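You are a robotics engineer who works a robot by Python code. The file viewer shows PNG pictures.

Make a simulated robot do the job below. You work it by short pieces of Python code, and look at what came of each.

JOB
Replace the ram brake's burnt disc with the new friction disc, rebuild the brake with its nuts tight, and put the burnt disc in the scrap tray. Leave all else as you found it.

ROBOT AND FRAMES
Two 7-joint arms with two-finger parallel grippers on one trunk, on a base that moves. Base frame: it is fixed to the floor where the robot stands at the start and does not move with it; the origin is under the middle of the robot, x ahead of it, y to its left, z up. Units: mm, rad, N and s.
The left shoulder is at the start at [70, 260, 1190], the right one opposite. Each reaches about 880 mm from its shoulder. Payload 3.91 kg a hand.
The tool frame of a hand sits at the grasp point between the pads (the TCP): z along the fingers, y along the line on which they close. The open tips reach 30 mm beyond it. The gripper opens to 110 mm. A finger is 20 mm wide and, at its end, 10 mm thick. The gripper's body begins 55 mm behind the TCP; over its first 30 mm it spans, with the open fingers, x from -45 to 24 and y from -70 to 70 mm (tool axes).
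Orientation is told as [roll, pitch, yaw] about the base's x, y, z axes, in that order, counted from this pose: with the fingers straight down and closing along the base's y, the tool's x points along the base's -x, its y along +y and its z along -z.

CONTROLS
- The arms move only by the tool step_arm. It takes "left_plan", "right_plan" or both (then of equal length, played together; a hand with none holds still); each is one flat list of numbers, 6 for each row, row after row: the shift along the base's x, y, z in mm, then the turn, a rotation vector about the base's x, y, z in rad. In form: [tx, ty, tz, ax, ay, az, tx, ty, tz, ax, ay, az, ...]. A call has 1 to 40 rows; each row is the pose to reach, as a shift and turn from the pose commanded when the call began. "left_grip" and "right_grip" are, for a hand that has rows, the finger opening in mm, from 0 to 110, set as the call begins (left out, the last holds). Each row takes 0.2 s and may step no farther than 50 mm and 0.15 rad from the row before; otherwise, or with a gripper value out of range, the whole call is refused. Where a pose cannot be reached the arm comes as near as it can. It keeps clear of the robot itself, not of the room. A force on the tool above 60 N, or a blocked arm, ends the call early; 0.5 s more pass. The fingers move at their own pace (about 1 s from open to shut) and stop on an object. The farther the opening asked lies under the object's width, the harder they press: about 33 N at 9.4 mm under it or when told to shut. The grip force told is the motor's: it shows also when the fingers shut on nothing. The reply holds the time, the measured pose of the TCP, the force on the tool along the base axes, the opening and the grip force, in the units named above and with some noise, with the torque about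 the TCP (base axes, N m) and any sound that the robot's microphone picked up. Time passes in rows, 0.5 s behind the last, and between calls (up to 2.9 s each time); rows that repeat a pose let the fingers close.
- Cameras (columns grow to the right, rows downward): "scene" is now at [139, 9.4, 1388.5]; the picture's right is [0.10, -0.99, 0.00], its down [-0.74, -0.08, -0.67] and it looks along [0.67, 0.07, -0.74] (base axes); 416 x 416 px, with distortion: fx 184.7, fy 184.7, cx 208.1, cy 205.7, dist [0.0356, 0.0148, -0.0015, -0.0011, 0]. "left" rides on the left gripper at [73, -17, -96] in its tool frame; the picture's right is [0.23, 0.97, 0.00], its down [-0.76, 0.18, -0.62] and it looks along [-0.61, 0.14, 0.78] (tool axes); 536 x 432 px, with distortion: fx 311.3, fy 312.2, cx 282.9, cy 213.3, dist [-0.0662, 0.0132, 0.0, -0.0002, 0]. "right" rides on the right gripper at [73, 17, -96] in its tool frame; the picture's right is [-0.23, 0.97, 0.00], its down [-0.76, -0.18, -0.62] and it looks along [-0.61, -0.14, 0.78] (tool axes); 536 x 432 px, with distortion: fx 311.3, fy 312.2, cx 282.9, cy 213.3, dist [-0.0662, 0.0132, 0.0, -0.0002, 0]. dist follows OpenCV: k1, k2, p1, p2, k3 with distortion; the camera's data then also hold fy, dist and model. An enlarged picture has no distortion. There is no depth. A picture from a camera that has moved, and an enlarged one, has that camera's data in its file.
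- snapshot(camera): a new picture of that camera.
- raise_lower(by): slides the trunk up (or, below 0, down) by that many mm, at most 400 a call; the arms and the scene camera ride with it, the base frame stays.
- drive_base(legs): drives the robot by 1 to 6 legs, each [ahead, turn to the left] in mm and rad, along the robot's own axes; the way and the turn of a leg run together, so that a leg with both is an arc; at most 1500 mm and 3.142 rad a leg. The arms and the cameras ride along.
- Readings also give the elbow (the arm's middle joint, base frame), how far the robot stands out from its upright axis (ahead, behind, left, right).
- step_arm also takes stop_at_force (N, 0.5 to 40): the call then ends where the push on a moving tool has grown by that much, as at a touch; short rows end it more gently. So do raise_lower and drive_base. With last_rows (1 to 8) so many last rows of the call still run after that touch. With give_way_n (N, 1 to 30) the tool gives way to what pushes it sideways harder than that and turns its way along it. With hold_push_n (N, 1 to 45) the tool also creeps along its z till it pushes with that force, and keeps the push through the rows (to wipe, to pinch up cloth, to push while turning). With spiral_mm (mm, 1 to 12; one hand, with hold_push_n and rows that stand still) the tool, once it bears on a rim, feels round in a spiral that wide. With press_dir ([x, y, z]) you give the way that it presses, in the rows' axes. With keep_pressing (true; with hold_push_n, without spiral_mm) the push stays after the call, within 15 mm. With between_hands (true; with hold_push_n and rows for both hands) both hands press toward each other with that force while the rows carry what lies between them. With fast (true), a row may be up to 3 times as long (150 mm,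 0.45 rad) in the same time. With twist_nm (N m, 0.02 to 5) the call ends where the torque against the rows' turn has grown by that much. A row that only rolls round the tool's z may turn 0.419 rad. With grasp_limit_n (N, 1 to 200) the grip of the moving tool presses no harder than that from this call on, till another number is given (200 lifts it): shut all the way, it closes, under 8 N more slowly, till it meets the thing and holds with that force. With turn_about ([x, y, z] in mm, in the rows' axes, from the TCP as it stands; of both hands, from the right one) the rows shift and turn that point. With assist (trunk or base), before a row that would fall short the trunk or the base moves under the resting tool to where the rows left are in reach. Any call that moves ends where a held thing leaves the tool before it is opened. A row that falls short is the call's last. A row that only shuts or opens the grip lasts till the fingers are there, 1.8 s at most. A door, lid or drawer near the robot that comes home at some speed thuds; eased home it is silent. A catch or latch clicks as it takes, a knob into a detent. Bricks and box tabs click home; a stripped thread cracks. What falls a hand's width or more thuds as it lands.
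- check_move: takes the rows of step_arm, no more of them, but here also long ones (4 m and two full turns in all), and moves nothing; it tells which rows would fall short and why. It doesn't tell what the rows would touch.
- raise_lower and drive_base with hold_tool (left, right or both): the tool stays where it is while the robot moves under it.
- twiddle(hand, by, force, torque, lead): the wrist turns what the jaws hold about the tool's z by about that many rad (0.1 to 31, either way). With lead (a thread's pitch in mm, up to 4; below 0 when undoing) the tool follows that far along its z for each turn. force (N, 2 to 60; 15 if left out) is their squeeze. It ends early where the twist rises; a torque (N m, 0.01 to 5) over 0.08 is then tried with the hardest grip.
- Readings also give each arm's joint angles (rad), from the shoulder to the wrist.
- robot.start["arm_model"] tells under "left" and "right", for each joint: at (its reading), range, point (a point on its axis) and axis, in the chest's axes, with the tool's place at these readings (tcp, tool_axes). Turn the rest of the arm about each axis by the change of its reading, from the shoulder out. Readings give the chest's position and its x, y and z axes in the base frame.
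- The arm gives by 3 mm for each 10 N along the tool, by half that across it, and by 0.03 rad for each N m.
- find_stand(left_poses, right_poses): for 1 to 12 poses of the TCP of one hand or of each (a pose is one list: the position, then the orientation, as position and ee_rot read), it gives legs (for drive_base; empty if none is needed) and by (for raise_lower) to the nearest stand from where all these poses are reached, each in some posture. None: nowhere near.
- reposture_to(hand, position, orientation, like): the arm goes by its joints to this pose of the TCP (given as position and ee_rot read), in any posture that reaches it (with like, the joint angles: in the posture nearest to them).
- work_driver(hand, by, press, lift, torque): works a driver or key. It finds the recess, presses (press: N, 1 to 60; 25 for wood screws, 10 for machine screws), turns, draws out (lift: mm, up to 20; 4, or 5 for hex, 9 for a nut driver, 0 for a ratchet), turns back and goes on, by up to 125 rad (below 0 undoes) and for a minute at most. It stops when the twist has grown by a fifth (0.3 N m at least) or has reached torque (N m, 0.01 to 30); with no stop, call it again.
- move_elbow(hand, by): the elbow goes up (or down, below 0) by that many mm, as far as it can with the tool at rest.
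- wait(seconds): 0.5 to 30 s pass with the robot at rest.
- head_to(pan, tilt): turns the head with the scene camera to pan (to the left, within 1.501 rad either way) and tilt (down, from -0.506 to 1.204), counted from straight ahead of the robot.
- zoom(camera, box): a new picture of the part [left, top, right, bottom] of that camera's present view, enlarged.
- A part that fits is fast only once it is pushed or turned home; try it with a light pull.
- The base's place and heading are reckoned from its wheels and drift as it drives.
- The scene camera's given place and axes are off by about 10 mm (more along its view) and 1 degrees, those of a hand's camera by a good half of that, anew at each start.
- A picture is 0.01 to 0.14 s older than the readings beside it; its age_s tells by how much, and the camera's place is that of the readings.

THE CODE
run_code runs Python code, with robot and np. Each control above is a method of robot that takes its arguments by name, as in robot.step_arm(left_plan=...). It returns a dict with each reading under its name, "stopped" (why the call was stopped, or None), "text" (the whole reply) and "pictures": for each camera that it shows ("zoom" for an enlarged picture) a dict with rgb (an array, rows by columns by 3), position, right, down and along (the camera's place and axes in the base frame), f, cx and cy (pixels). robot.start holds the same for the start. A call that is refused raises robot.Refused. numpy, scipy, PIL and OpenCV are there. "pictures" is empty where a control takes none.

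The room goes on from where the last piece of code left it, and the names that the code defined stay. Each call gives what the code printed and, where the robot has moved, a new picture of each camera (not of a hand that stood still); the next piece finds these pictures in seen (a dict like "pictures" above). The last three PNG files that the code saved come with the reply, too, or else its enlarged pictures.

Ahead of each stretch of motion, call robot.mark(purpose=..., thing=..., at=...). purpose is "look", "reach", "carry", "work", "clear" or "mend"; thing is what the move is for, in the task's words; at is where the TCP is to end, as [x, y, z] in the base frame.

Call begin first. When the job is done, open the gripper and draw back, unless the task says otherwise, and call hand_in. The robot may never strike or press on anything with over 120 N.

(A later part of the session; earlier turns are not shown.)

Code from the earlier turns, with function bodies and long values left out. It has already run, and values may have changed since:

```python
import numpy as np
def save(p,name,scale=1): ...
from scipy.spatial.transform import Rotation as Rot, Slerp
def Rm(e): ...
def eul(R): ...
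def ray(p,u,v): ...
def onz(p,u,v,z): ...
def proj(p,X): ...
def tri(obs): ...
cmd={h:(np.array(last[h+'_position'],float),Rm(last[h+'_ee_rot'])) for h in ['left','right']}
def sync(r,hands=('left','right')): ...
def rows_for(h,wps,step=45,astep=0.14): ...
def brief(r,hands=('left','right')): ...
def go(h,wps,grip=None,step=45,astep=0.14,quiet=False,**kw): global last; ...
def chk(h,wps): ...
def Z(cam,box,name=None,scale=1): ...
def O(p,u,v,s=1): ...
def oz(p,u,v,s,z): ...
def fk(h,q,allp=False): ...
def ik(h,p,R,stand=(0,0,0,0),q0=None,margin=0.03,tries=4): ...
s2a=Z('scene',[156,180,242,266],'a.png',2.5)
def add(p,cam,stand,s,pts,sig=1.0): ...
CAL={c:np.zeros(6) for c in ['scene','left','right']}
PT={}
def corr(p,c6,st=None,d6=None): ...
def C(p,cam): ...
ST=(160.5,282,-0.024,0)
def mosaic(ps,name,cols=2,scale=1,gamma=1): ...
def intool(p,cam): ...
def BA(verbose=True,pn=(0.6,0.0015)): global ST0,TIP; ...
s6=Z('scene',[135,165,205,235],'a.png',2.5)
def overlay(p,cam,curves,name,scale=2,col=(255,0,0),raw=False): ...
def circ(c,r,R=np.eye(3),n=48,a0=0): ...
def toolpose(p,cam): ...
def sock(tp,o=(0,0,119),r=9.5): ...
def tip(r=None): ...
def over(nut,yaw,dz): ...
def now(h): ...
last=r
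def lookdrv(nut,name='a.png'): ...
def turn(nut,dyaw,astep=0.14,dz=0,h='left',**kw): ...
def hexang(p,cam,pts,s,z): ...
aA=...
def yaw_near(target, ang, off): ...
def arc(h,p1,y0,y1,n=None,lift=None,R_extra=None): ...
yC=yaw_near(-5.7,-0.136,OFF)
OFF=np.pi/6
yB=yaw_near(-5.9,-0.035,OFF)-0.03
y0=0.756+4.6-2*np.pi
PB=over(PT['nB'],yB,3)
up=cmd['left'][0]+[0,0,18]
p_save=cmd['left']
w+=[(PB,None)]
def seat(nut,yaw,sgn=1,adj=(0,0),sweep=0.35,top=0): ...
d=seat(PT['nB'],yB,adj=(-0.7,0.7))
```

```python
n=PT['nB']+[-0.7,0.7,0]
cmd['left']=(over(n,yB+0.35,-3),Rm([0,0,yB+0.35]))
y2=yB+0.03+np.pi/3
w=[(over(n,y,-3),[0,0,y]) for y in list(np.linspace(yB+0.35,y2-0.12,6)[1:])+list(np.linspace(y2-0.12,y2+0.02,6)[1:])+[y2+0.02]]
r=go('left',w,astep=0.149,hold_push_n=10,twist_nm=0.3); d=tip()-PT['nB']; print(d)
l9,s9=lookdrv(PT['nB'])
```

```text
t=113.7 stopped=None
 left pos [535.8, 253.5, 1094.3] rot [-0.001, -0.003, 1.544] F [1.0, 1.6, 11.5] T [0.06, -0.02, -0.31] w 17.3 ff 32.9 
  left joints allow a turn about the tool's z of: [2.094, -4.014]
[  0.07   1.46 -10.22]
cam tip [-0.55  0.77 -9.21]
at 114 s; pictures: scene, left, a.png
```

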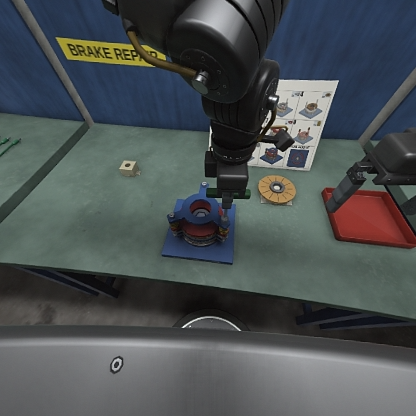

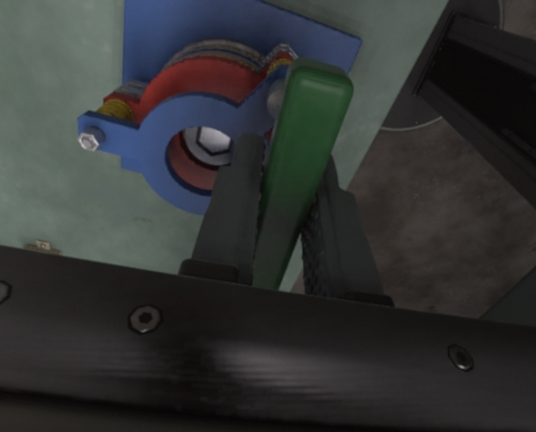

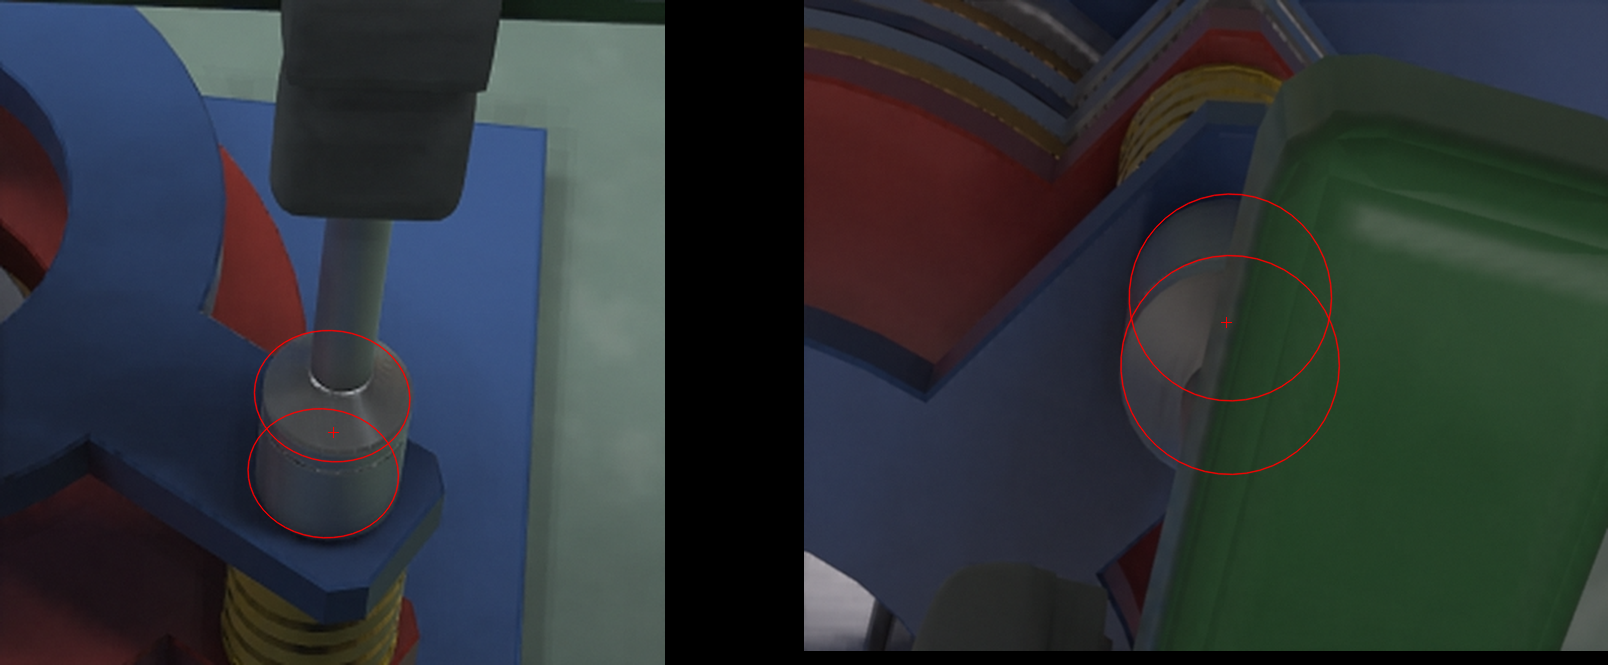

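```python
y=y2+0.02
cmd['left']=(over(n,y,-10-3.4),Rm([0,0,y]))
def stroke(n,y0,dy,z0,z1,astep=0.145,**kw):
    N=int(np.ceil(abs(dy)/astep))+2; ys=y0+np.sign(dy)*np.r_[0.05,0.13,np.linspace(0.13,abs(dy),N-1)[1:]]
    zs=np.linspace(z0,z1,len(ys))
    return go('left',[(over(n,y,z),[0,0,y]) for y,z in zip(ys,zs)],astep=0.1495,**kw)
n=PT['nB']+[-0.2,0.5,0]
r=stroke(n,y,3.85,-10,-8.5,twist_nm=1.5); yend=y+3.85
print(last['left_joint angles'],tip()-PT['nB'])
```

```text
t=119.9 stopped=None
 left pos [536.0, 249.2, 1094.0] rot [0.0, -0.005, -0.88] F [0.4, 1.2, 0.8] T [0.09, -0.01, -0.01] w 17.3 ff 33.5 
  left joints allow a turn about the tool's z of: [5.934, -0.175]
[2.173, -0.024, -1.649, 1.946, -1.237, 0.518, 2.754] [ -0.28  -0.74 -10.52]
at 120 s; pictures: scene, left
```

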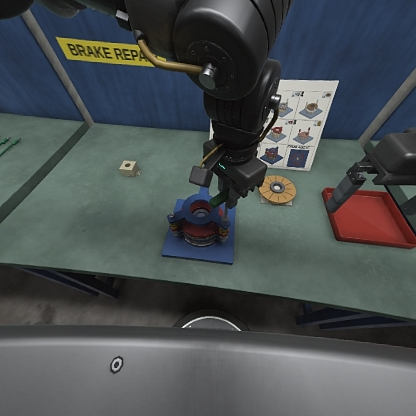

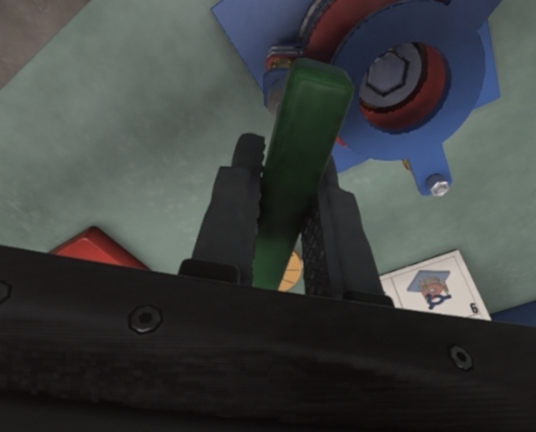

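```python
OFF=0.46
yend=yend-2*np.pi if yend>0 else yend; print(yend)
cmd['left']=(over(n,yend,-10.9),Rm([0,0,yend]))
yC=yaw_near(-4.9,-0.136,OFF)-0.06
PC=over(PT['nC'],yC,3)
robot.mark(purpose='carry',thing='nut driver to the back nut',at=PC.tolist())
up=cmd['left'][0]+[0,0,20]
w=[(up,None,10)]
p_save=cmd['left']; cmd['left']=(up,p_save[1]); w+=arc('left',PC+[0,0,6],yend,yC); cmd['left']=p_save
w+=[(PC,None)]
r=go('left',w,astep=0.149)
print(tip()-PT['nC'])
l9,s9=lookdrv(PT['nC'])
```

```text
-0.8773889803846902
t=126.7 stopped=None
 left pos [664.4, 308.8, 1108.2] rot [-0.001, -0.004, 1.309] F [0.4, 0.7, -0.1] T [0.02, 0.02, 0.02] w 17.3 ff 32.5 
  left joints allow a turn about the tool's z of: [1.396, -4.887]
[1.99 0.55 3.7 ]
cam tip [0.17 0.61 3.21]
at 127 s; pictures: scene, left, a.png
```

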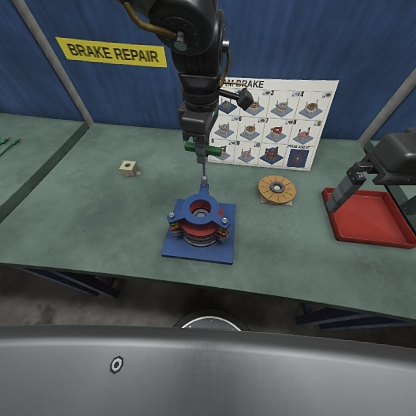

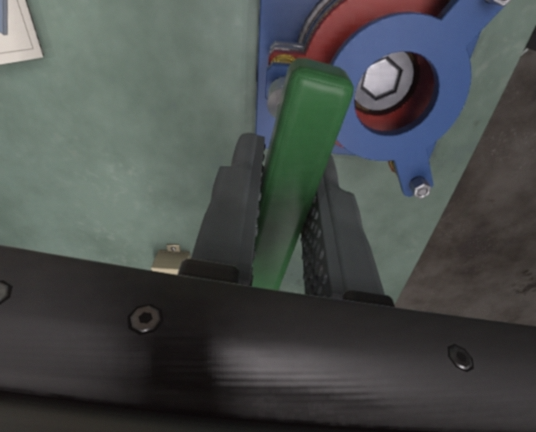

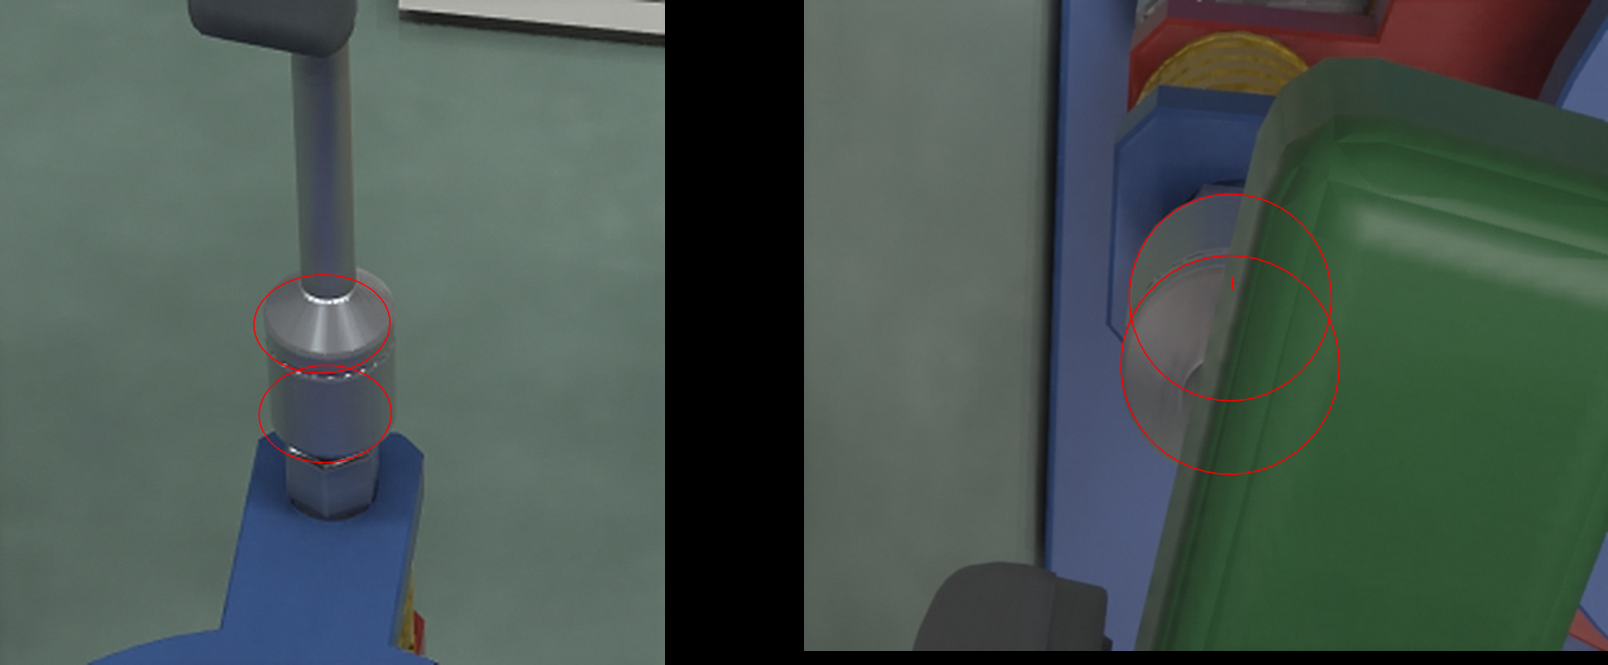

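```python
def seat(nut,yaw,sgn=1,adj=(0,0),sweep=0.2,top=0,push=10,tw=0.3):
    n=np.array(nut)+[adj[0],adj[1],top]
    r=go('left',[(over(n,yaw,0),[0,0,yaw]),(over(n,yaw,-3),[0,0,yaw]),(over(n,yaw+sgn*sweep,-3),[0,0,yaw+sgn*sweep])],astep=0.026,hold_push_n=push,twist_nm=tw)
    d=tip()-np.array(nut)-[0,0,top]; print('tip',d)
    zc=tip()[2]-n[2]-0.3*max(0,r['left_force'][2]+1.2)
    if r['stopped']:
        y=yaw+((r['left_ee_rot'][2]-yaw+np.pi)%(2*np.pi)-np.pi)
        t_,R_=now('left'); cmd['left']=((t_+np.array(r['left_position']))/2,cmd['left'][1])
    else:
        y=yaw+sgn*sweep; cmd['left']=(over(n,y,zc),Rm([0,0,y]))
    return d,y,n
robot.mark(purpose='work',thing='back nut',at=(PC-[0,0,12]).tolist())
d,y,n=seat(PT['nC'],yC,adj=(-0.7,0))
if d[2]<-5:
    r=stroke(n,y,-1.67-y,-9.5,-8.5,twist_nm=1.5)
    print(last['left_joint angles'],tip()-PT['nC'])
l9,s9=lookdrv(PT['nC'])
```

```text
t=129.2 stopped=None
 left pos [661.4, 308.2, 1092.2] rot [-0.007, 0.0, 1.508] F [0.6, -0.3, 2.3] T [0.05, -0.03, 0.0] w 17.3 ff 33.2 
  left joints allow a turn about the tool's z of: [1.745, -4.538]
tip [ -0.12  -0.6  -12.29]
t=134.9 stopped=None
 left pos [661.9, 304.7, 1096.5] rot [0.001, -0.003, -1.672] F [2.4, 1.4, -1.6] T [0.13, -0.2, -0.01] w 17.3 ff 32.8 
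  left joints allow a turn about the tool's z of: [4.712, -1.571]
[2.182, 0.061, -1.915, 1.632, -1.227, 0.59, 1.492] [ 0.11 -1.23 -8.  ]
cam tip [-0.64 -0.58 -9.48]
at 135 s; pictures: scene, left, a.png
```

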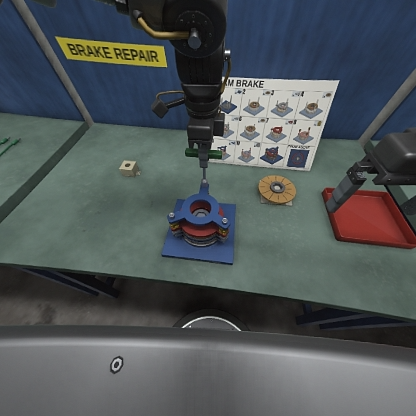

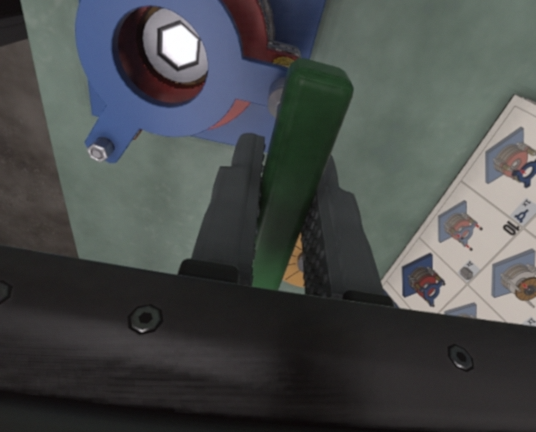

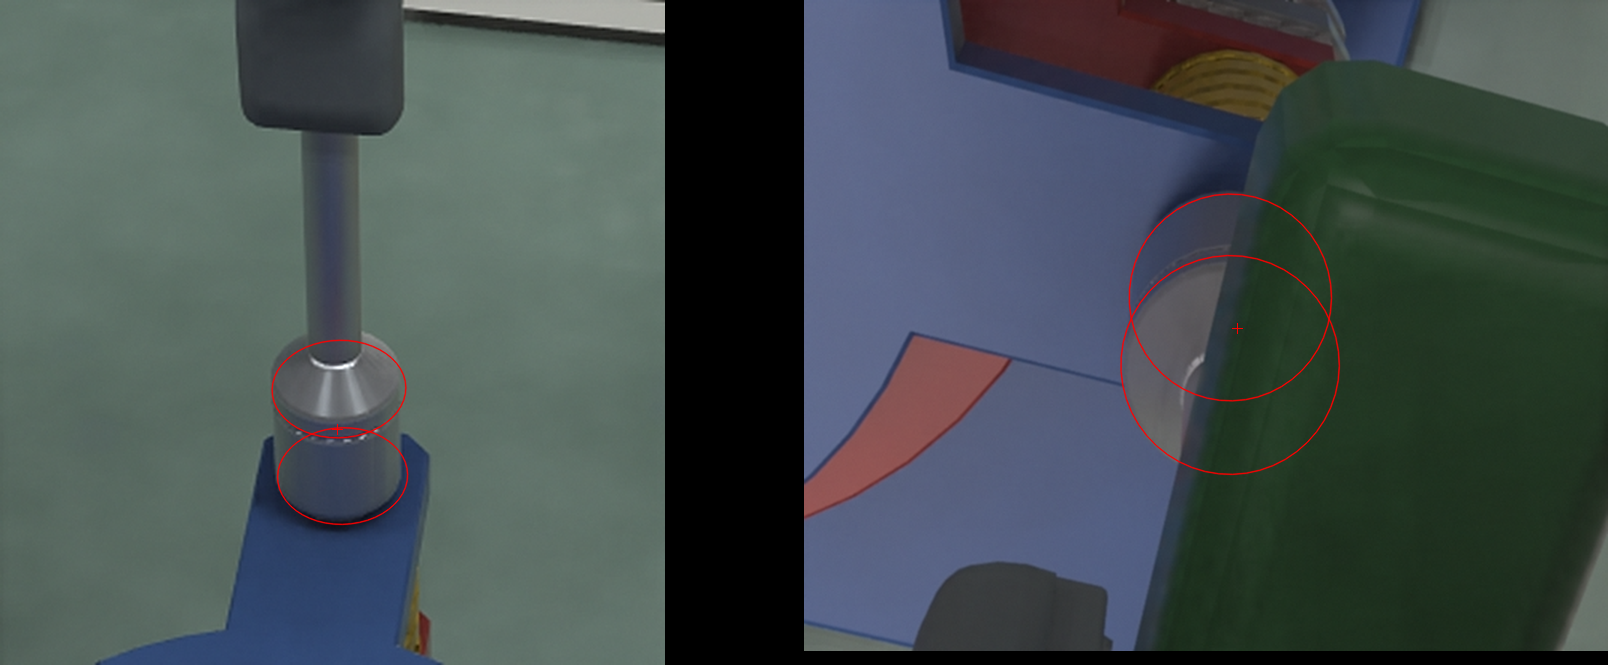

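```python
def go2(wl,wr,gl=None,gr=None,step=45,astep=0.14,quiet=False,**kw):
    global last
    rl,el=rows_for('left',wl,step,astep); rr,er=rows_for('right',wr,step,astep)
    n=max(len(rl),len(rr)); rl+= [rl[-1]]*(n-len(rl)); rr+=[rr[-1]]*(n-len(rr))
    a=dict(left_plan=[float(x) for r_ in rl for x in r_],right_plan=[float(x) for r_ in rr for x in r_])
    if gl is not None: a['left_grip']=gl
    if gr is not None: a['right_grip']=gr
    r=robot.step_arm(**a,**kw); last=r
    for h,e in (('left',el),('right',er)):
        dev=np.linalg.norm(np.array(r[h+'_position'])-e[0])
        if r['stopped'] or dev>7: sync(r,[h]); print('synced',h,dev)
        else: cmd[h]=e
    if not quiet: brief(r)
    return r
HOLD=(PT['hFL']+PT['hFR']+PT['hBL']+PT['hBR'])/4; print(HOLD)
cmd['right']=(np.array([483.7,14.9,1145.5]),Rm([0,-0.001,-0.024]))
PH=over(HOLD,-1.671,8)
robot.mark(purpose='carry',thing='nut driver to its holder',at=PH.tolist())
p=cmd['left'][0]
r=go2([(p+[0,0,22],None,11),([720,420,1120],None,30),([820,580,1060],None,35),(PH+[0,0,15],[0,0,-1.671],20),(PH,None,8)],
      [([500,90,1125],[0,0,-1.2]),([536,235,1065],[0,0,-2.6])],gr=32)
print(tip()-HOLD)
l9,s9=lookdrv(HOLD)
```

```text
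[845.95 619.36 888.73]
t=139.2 stopped=None
 left pos [846.6, 617.2, 1013.4] rot [-0.005, -0.007, -1.676] F [0.1, -1.2, -1.1] T [-0.01, -0.03, 0.0] w 17.3 ff 32.8
 right pos [537.5, 234.5, 1064.8] rot [0.003, -0.002, -2.6] F [-0.6, 0.2, 0.1] T [-0.03, -0.01, 0.01] w 32.3 ff 0.0 
  left joints allow a turn about the tool's z of: [3.491, -2.793] | right joints allow a turn about the tool's z of: [2.967, -2.967]
[ 0.25 -1.34  7.97]
cam tip [ 0.57 -2.99  8.43]
at 139 s; pictures: scene, right, left, a.png
```

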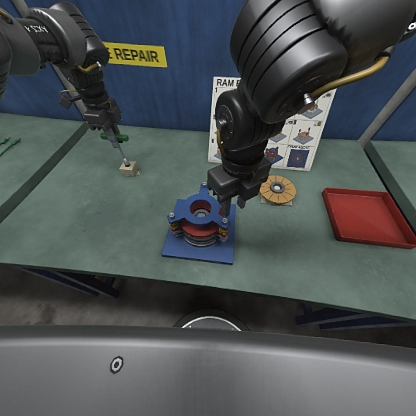

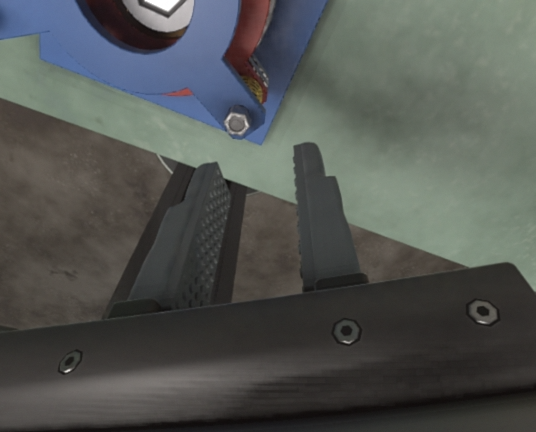

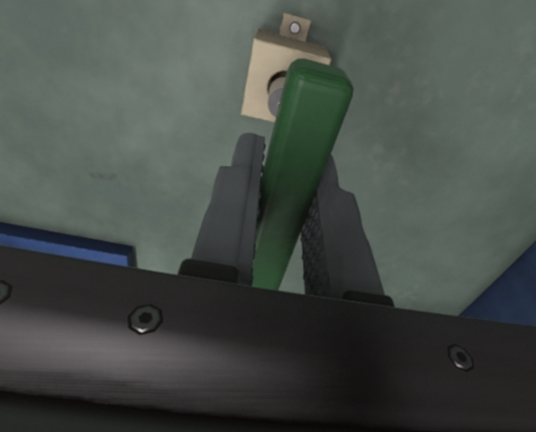

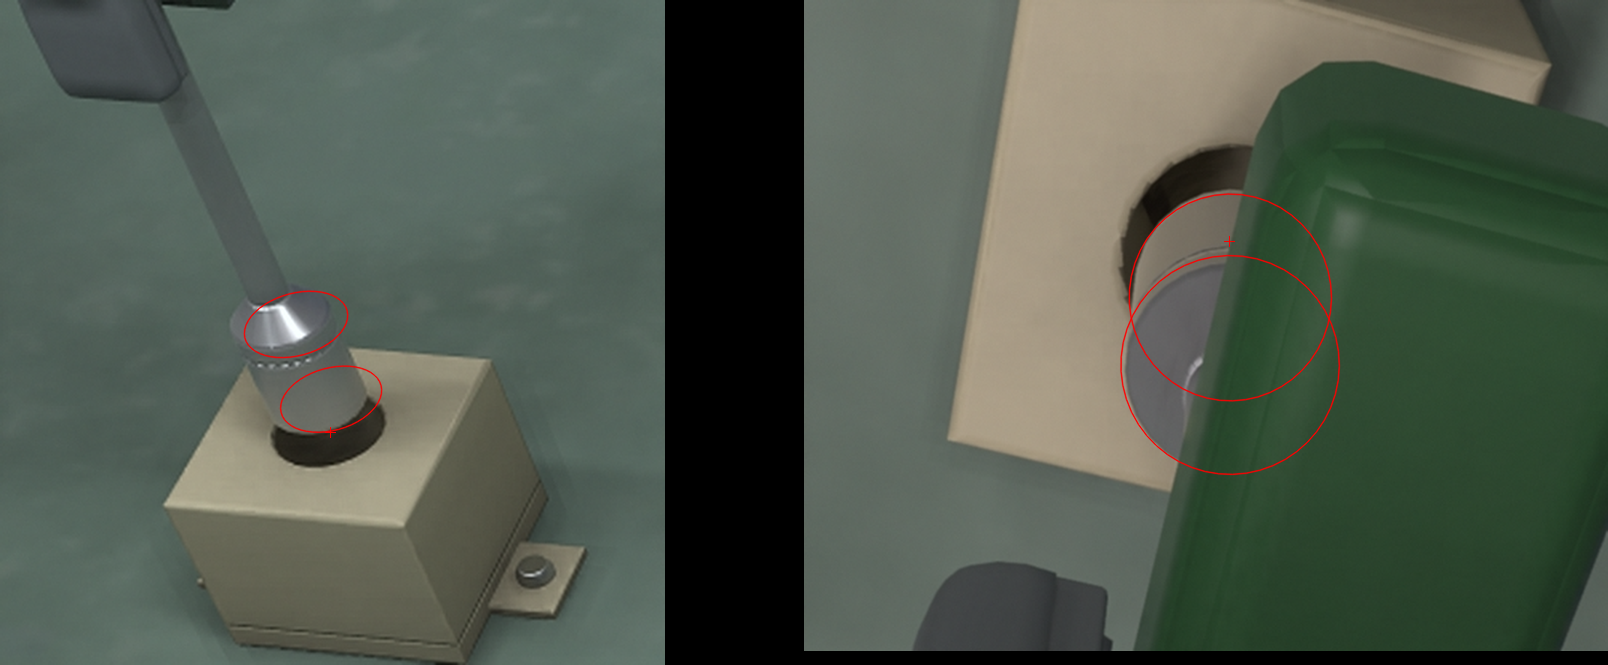

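```python
r10=Z('right',[185,75,305,170],'b.png',2); r10b=Z('right',[0,0,160,130]); 
robot.mark(purpose='carry',thing='nut driver into its holder',at=[846,618,972])
p=cmd['left'][0]
r=go('left',[([p[0],p[1],969],None,5)],stop_at_force=4)
save(r10b,'a.png',2)
```

```text
t=141.8 stopped=stopped in row 9 (left hand): the force on the tool changed by as much as was asked; the commanded pose now lies on the row's line, as far along as the tool got
 left pos [847.3, 619.0, 971.8] rot [-0.004, -0.004, -1.677] F [0.8, -0.5, -1.1] T [0.0, 0.02, 0.02] w 17.3 ff 32.7 
  left joints allow a turn about the tool's z of: [3.665, -2.793] | stopped in row 9 (left hand): the force on the tool changed by as much as was asked; the commanded pose now lies on the row's line, as far along as the tool got
at 142 s; pictures: scene, left, b.png, a.png
```

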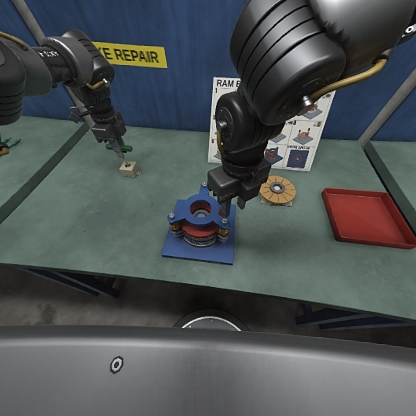

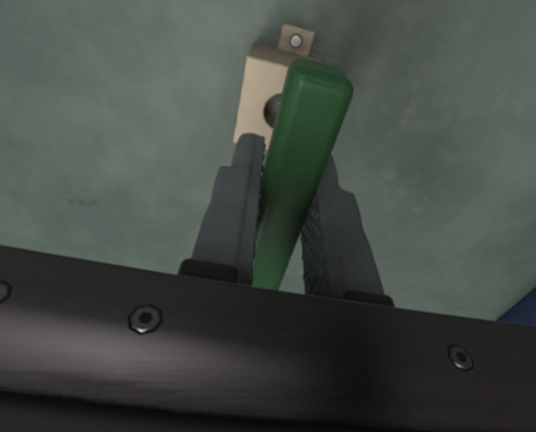

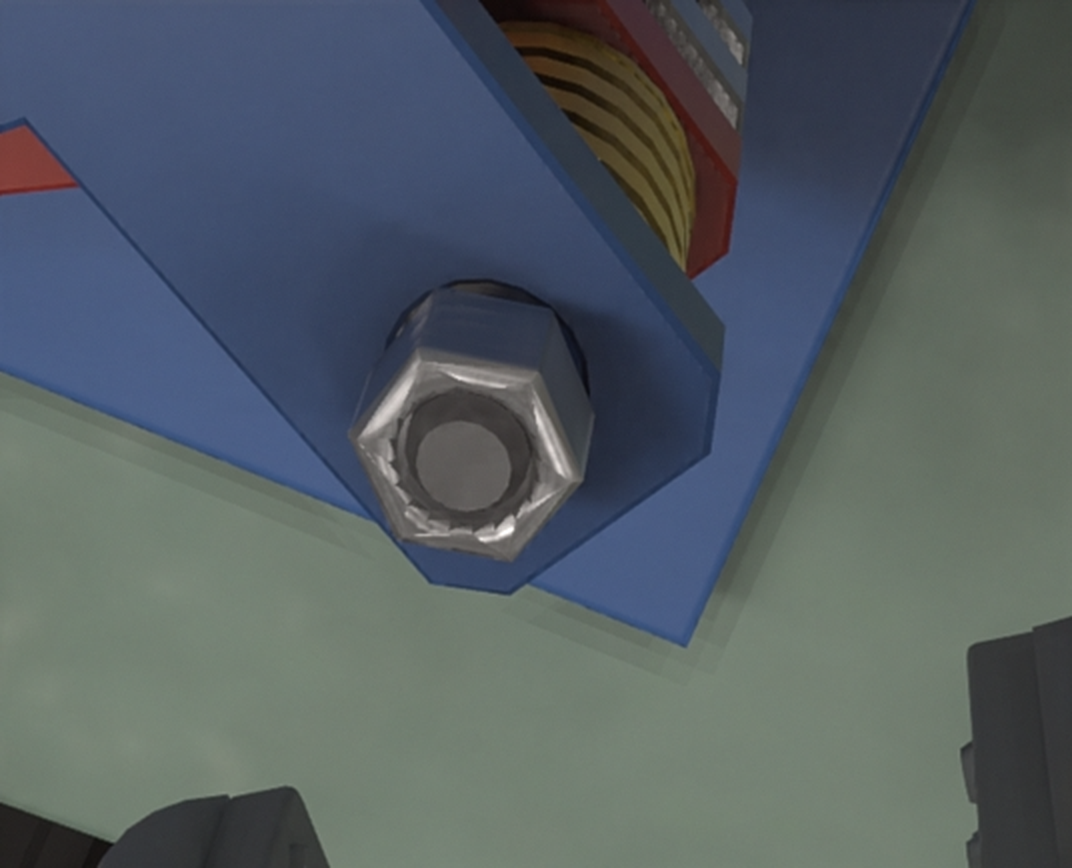

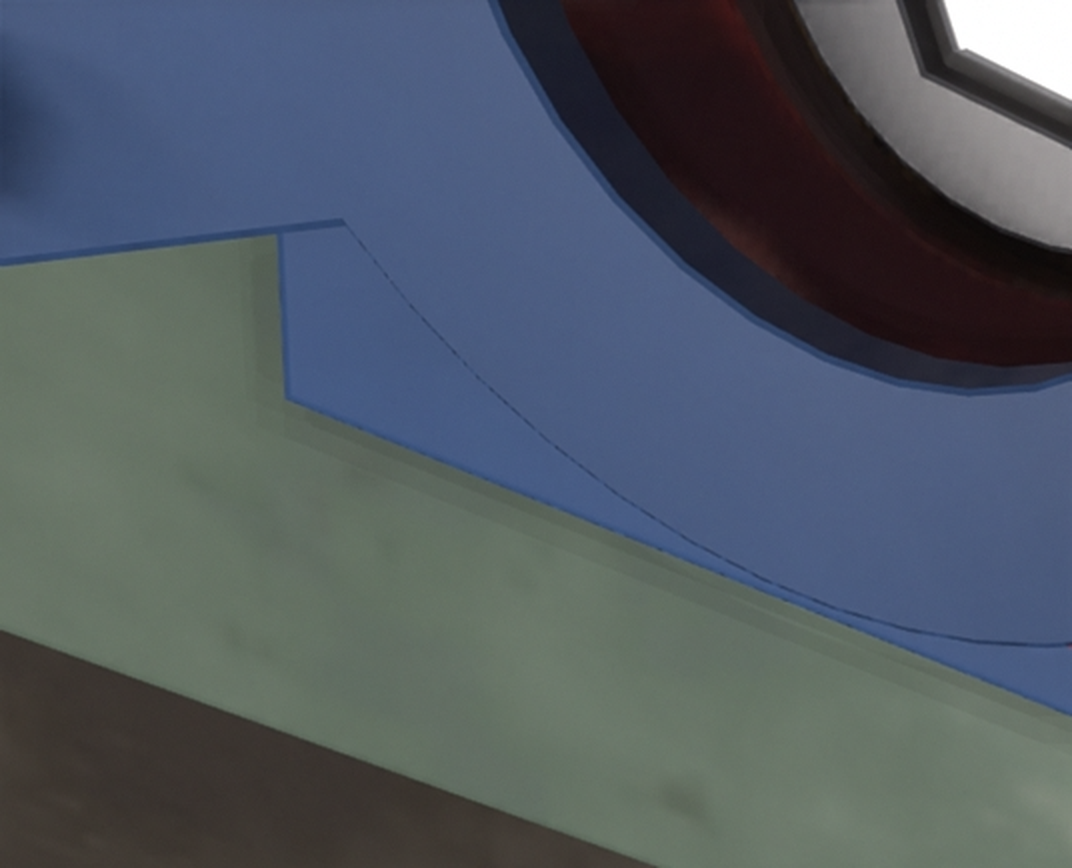

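```python
add(r10,'right',1,2,dict(nB=(464,466),bFR=(686,646)),2); add(r10b,'right',1,2,dict(bFL=(287,400)),2)
print(proj(C(r10,'right'),[PT['nB'],PT['bFR']])*2, proj(C(r10b,'right'),[PT['bFL']])*2)
BA(['nA','nB','nC','bFL','bFR','bBL','bBR','bFLb','kBL','kBR','hFL','xBL','xBR','xL','xR','gF','gB','gL','gR','sFL','sFR'],pn=(0.7,0.001))
print(hexang(r10,'right',[(418,350),(539,368),(584,478),(516,561),(398,540),(349,437)],2,988))
s10=Z('scene',[155,178,225,248],'a.png',2.5)
print([onz(C(seen['scene'],'scene'),u,v,880) for u,v in [(322,188),(386,192),(335,237)]])
```

```text
[[456.73 461.81]
 [681.01 648.08]] [[277.37 394.57]]
cost 26.2 st0 [9.51 0.16] 1.2524680280065732 tip [ 9.87 55.68 29.96]
scene [  0.51  -2.74 -12.27] [ 8.62 -4.81 10.47] sd [1.28 1.61 1.37] [2.49 1.91 1.66]
left [-0.01  1.58 11.51] [-4.62  3.72 -8.25] sd [0.33 0.4  0.87] [2.16 1.88 1.5 ]
right [ 8.65 -2.02  5.98] [-1.04 10.56 -5.24] sd [0.41 0.47 0.9 ] [2.73 2.26 1.71]
rms [0.5, 0.4, 0.5, 0.1, 0.2, 0.3, 0.4, 0.2, 0.3, 0.2, 0.3, 0.3, 0.5, 0.8, 0.2, 0.1, 0.4, 0.1, 0.7, 0.2, 0.5, 0.3, 0.2, 0.2, 0.4]
bBL [697.58 408.69 866.17] [0.71 0.61 1.12]
bBR [675.19 200.55 866.06] [0.8  0.65 1.14]
bFL [489.63 431.02 865.99] [0.53 0.59 1.12]
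bFLb [489.8  431.06 850.28] [0.67 0.63 1.17]
bFR [467.85 222.02 865.96] [0.59 0.57 1.11]
gB [808.22  40.13 875.15] [2.65 1.06 2.57]
gF [683.32  53.34 875.18] [1.98 0.91 2.56]
gL [752.59 109.34 875.14] [2.32 0.89 2.56]
gR [739.28 -15.84 875.17] [2.3  1.17 2.57]
hFL [823.96 646.7  888.54] [0.53 0.56 1.16]
kBL [599.72 322.42 930.88] [0.86 0.64 1.77]
kBR [597.88 303.91 929.77] [0.87 0.69 1.77]
nA [550.36 388.38 987.8 ] [0.51 0.48 0.95]
nB [535.58 250.43 987.72] [0.5  0.47 0.92]
nC [662.19 306.95 987.64] [0.6  0.49 0.95]
sFL [697.17 107.34 850.61] [2.05 0.87 2.67]
sFR [685.66  -2.19 850.6 ] [2.03 1.1  2.68]
xBL [762.07  54.05 883.95] [2.42 0.98 2.56]
xBR [760.08  35.89 884.05] [2.41 1.02 2.56]
xL [747.4   64.67 884.01] [2.33 0.94 2.55]
xR [743.06  28.97 884.01] [2.32 1.03 2.56]
(np.float64(-0.39089134546192067), np.float64(7.452495569441545), array([536.33, 250.29, 988.  ]))
[array([ 744.3, -110.9,  880. ]), array([ 726.25, -312.12,  880.  ]), array([550.08, -83.44, 880.  ])]
at 142 s; pictures: a.png
```

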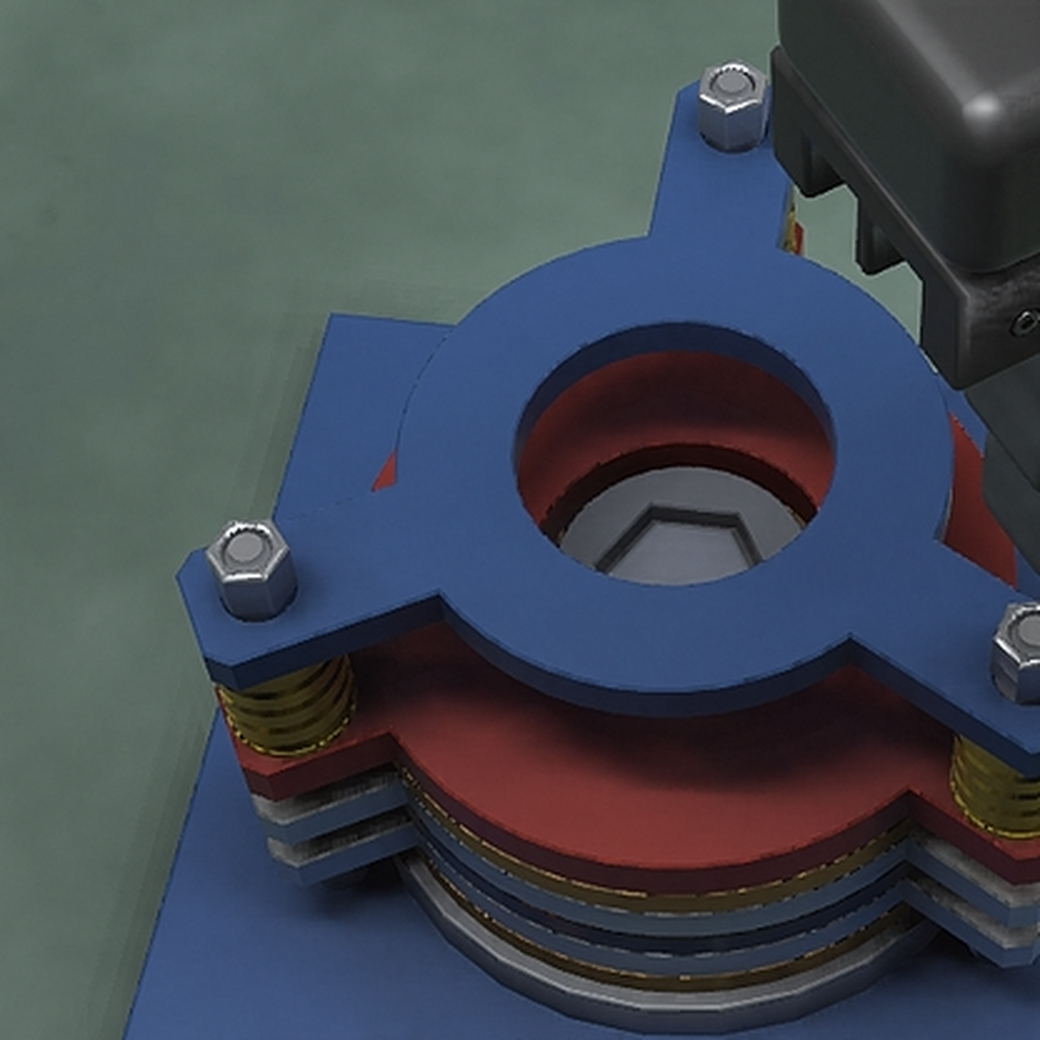

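```python
cs=C(s10,'scene')
print(tri([O(cs,441,593,2.5),O(C(r10b,'right'),345,220,2),O(C(s2a,'scene'),346,453,2.5)]))
print(tri([O(cs,851,634,2.5),O(C(r10,'right'),25,118,2),O(C(s2a,'scene'),680,490,2.5)]))
CEN=(PT['nA']+PT['nB']+PT['nC'])/3; print(CEN,[ (np.linalg.norm((PT[n]-CEN)[:2]).round(1), np.arctan2(*(PT[n]-CEN)[1::-1]).round(3)) for n in ('nA','nB','nC')])
```

```text
(array([550.73, 355.77, 973.7 ]), [0.3, 0.4, 0.2])
(array([542.99, 282.11, 973.38]), [0.3, 0.1, 0.3])
[582.71 315.25 987.72] [(np.float64(80.0), np.float64(1.987)), (np.float64(80.1), np.float64(-2.199)), (np.float64(79.9), np.float64(-0.104))]
at 142 s; pictures: none, as the robot has not moved
```

```python
cmd['left']=(np.array([846.6,618.4,971.8]),Rm([0,0,-1.671]))
yB=-0.391-2*np.pi/3
G=np.r_[PT['nB'][:2],1007]
robot.mark(purpose='reach',thing='front right nut',at=G.tolist())
p=cmd['left'][0]
r=go2([(p,None),(p,None),(p+[0,0,50],None,25),([780,620,1060],None,30)],
      [(G+[0,0,25],[0,0,yB],12),(G,None,7)],gl=45,gr=24)
r11=Z('right',[200,100,340,212],'a.png',2)
```

```text
t=144.0 stopped=None
 left pos [781.1, 618.1, 1059.7] rot [-0.001, -0.004, -1.673] F [0.3, -0.3, 0.5] T [-0.02, 0.01, 0.0] w 44.7 ff 0.1
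 right pos [536.2, 250.7, 1008.4] rot [0.003, -0.003, -2.483] F [0.4, 0.2, -0.5] T [0.0, 0.02, 0.02] w 24.4 ff 0.1 
  left joints allow a turn about the tool's z of: [3.665, -2.443] | right joints allow a turn about the tool's z of: [3.142, -2.793]
at 144 s; pictures: scene, right, left, a.png
```

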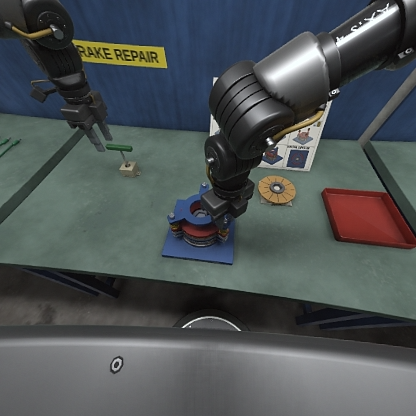

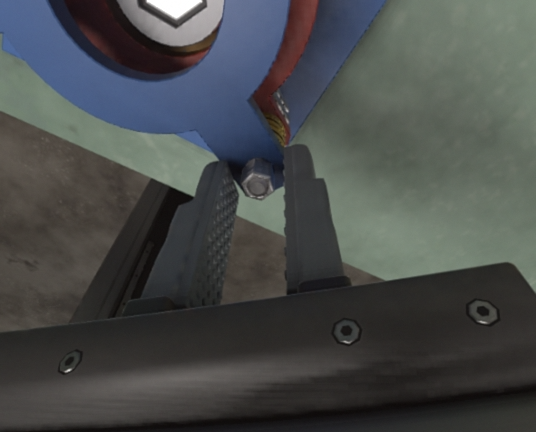

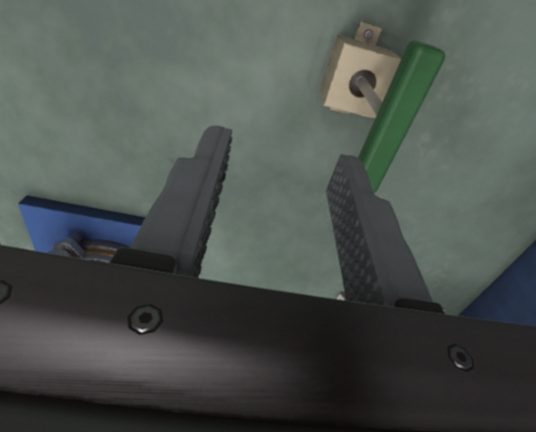

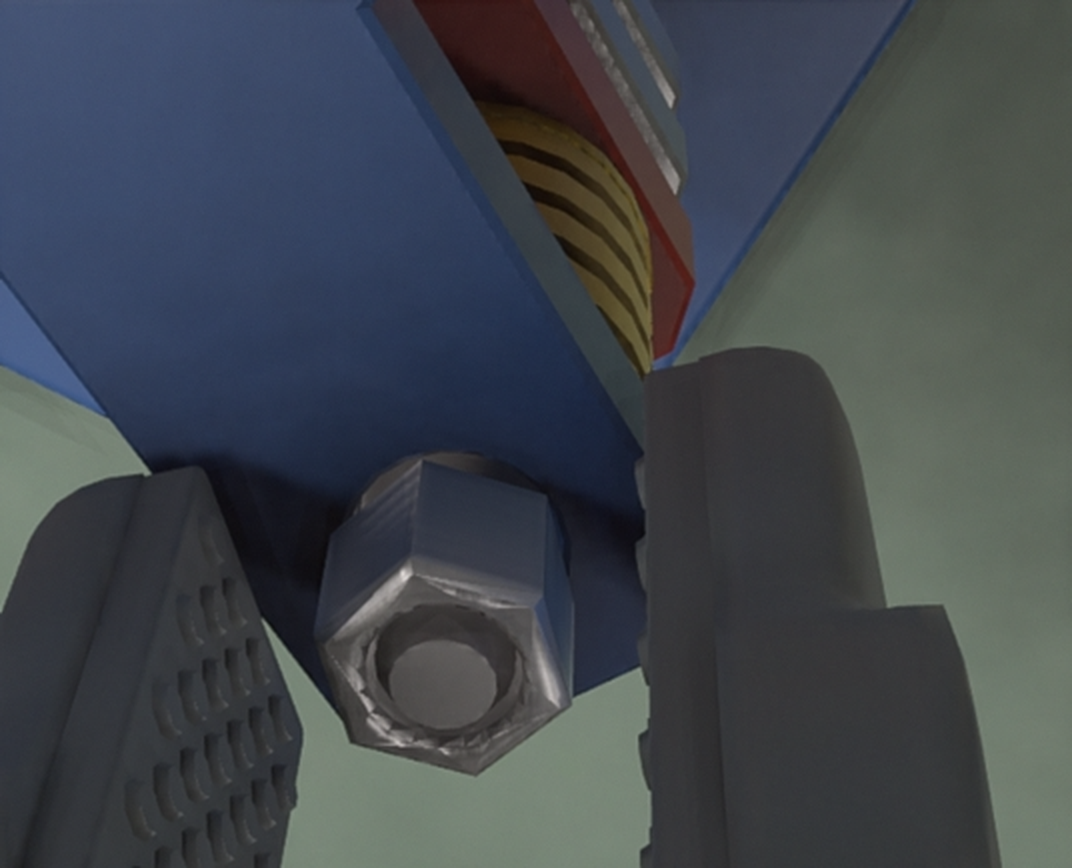

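```python
def TC(p,cam): return corr(intool(p,cam),CAL[cam])
print(oz(TC(r11,'right'),442,682,2,19.8))
robot.mark(purpose='work',thing='front right nut',at=(G+[0,0,8]).tolist())
r=robot.twiddle(hand='right',by=-31,force=15,lead=-1.25); last=r; sync(r,['right']); brief(r,['right'])
r12=Z('right',[200,100,340,212],'a.png',2)
```

```text
[-1.1  -1.11 19.8 ]
t=214.5 stopped=None
 right pos [535.9, 252.4, 1011.3] rot [0.006, -0.002, -0.037] F [0.1, 0.7, -0.2] T [-0.01, -0.03, 0.01] w 21.5 ff 0.0 
  fingers rolled: -18.151 | strokes: 7
at 215 s; pictures: scene, right, a.png
```

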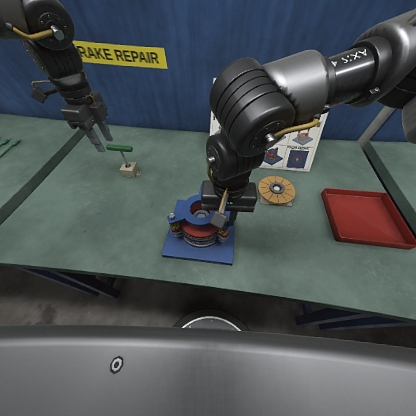

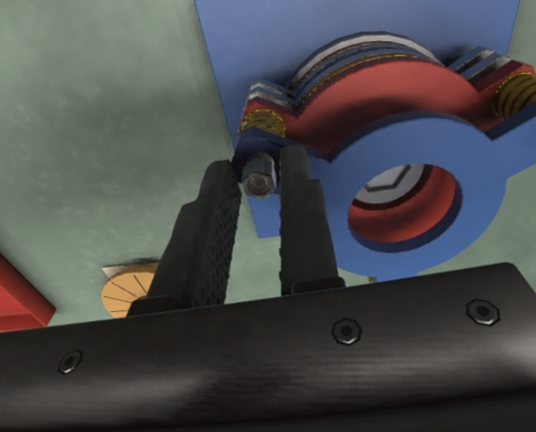

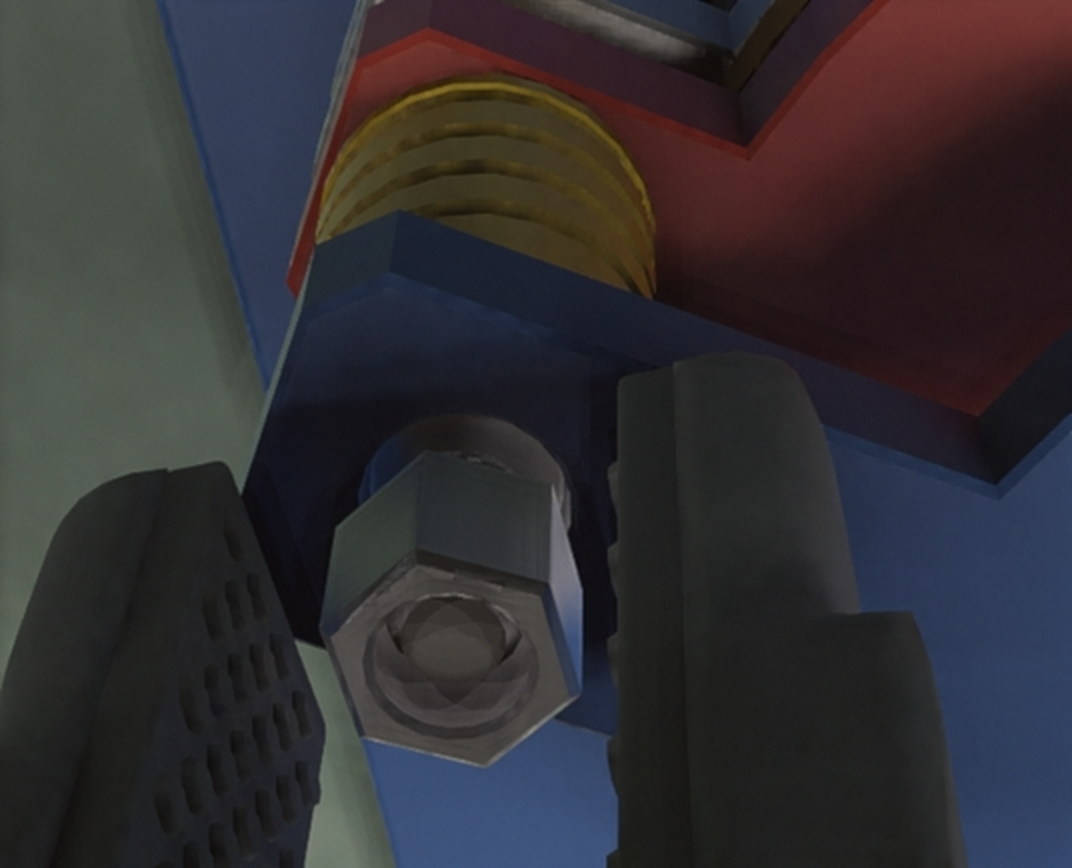

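```python
def hexT(p,cam,pts,s,R=7.45):
    # nut's top face in the tool frame: depth from its known size
    q=TC(p,cam); P=np.array([oz(q,u,v,s,20) for u,v in pts]); c=P.mean(0); k=R/np.linalg.norm(P-c,axis=1).mean()
    o=q['position']; P=o+(P-o)*k; c=P.mean(0); a=np.arctan2(P[:,1]-c[1],P[:,0]-c[0])
    return c,np.angle(np.exp(6j*a).mean())/6
print(hexT(r12,'right',[(417,555),(546,585),(582,696),(485,767),(363,737),(325,635)],2))
print(hexT(r11,'right',[(412,565),(538,597),(571,706),(476,776),(352,742),(318,640)],2))
print(oz(TC(r12,'right'),454,660,2,19.5), now('right')[0])
try:
    print(robot.check_move(right_plan=[0,0,0,0,0,-2.6,0,0,0,0,0,-5.236])['text'])
except Exception as e: print(e)
```

```text
(array([-1.39, -0.67, 21.87]), np.float64(-0.012140903378169593))
(array([-2.28, -1.46, 22.56]), np.float64(0.012546271742789397))
[ 0.36 -0.   19.5 ] [ 538.19  252.18 1010.36]
every row is in reach
at 215 s; pictures: scene
```

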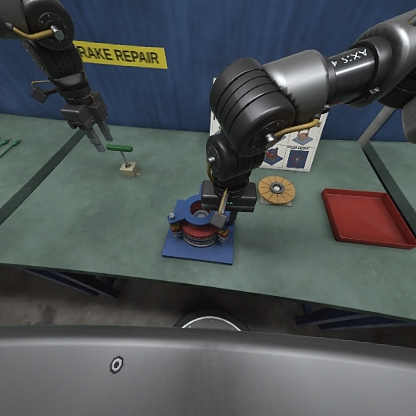

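```python
ST5=5*np.pi/3; PITCH=1.25
def rollrows(h,dyaw,dz0,still=0,dz1=0,first=1):
    # first row(s): only a shift along the tool's axis; then pure rolls about the tool's z
    p,R=cmd[h]; ax=-R[:,2]; n=int(np.ceil(abs(dyaw)/0.41)); rows=[np.r_[ax*dz0,0,0,0]]*first
    for i in range(1,n+1): rows.append(np.r_[ax*dz0,Rot.from_rotvec(ax*dyaw*i/n).as_rotvec()])
    for i in range(still): rows.append(np.r_[ax*(dz0+dz1),rows[-1][3:]])
    return rows,(p+ax*(dz0+(dz1 if still else 0)),Rot.from_rotvec(ax*dyaw).as_matrix()@R)
def play(h,rows,end,grip=None,**kw):
    global last
    a={h+'_plan':[float(x) for r_ in rows for x in r_]}
    if grip is not None: a[h+'_grip']=grip
    r=robot.step_arm(**a,**kw); last=r
    if r['stopped']: sync(r,[h])
    else: cmd[h]=end
    return r
def undo_stroke(h,back=True,dy=ST5):
    if back:
        rows,end=rollrows(h,-dy,0); r=play(h,rows,end,grip=22)
        if r['stopped']: print('back',r['stopped']); return r
    rise=dy/(2*np.pi)*PITCH
    p,R=cmd[h]
    rows,end=rollrows(h,dy,rise+1.0,still=2); rows=[np.zeros(6)]+rows
    r=play(h,rows,end,grip=0,grasp_limit_n=18,twist_nm=0.3)
    print(r['t'],r['stopped'],'pos',r[h+'_position'],'yaw',r[h+'_ee_rot'][2],'F',r.get(h+'_mean force'),'T',r[h+'_ft_torque'],'w',r[h+'_grip_width'],r[h+'_finger_force'],[l for l in r['text'].split('\n') if 'sound' in l or 'heard' in l])
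    return r
cmd['right']=(np.array([536.5,251.5,1010.8]),Rm([0.004,-0.002,-0.037]))
r=undo_stroke('right')
r12=Z('right',[200,100,340,212],'a.png',2)
```

```text
222.0 None pos [536.6, 251.3, 1012.0] yaw -0.038 F [-1.72, -1.77, -3.57] T [-0.02, 0.02, 0.02] w 12.6 17.1 []
at 222 s; pictures: scene, right, a.png
```

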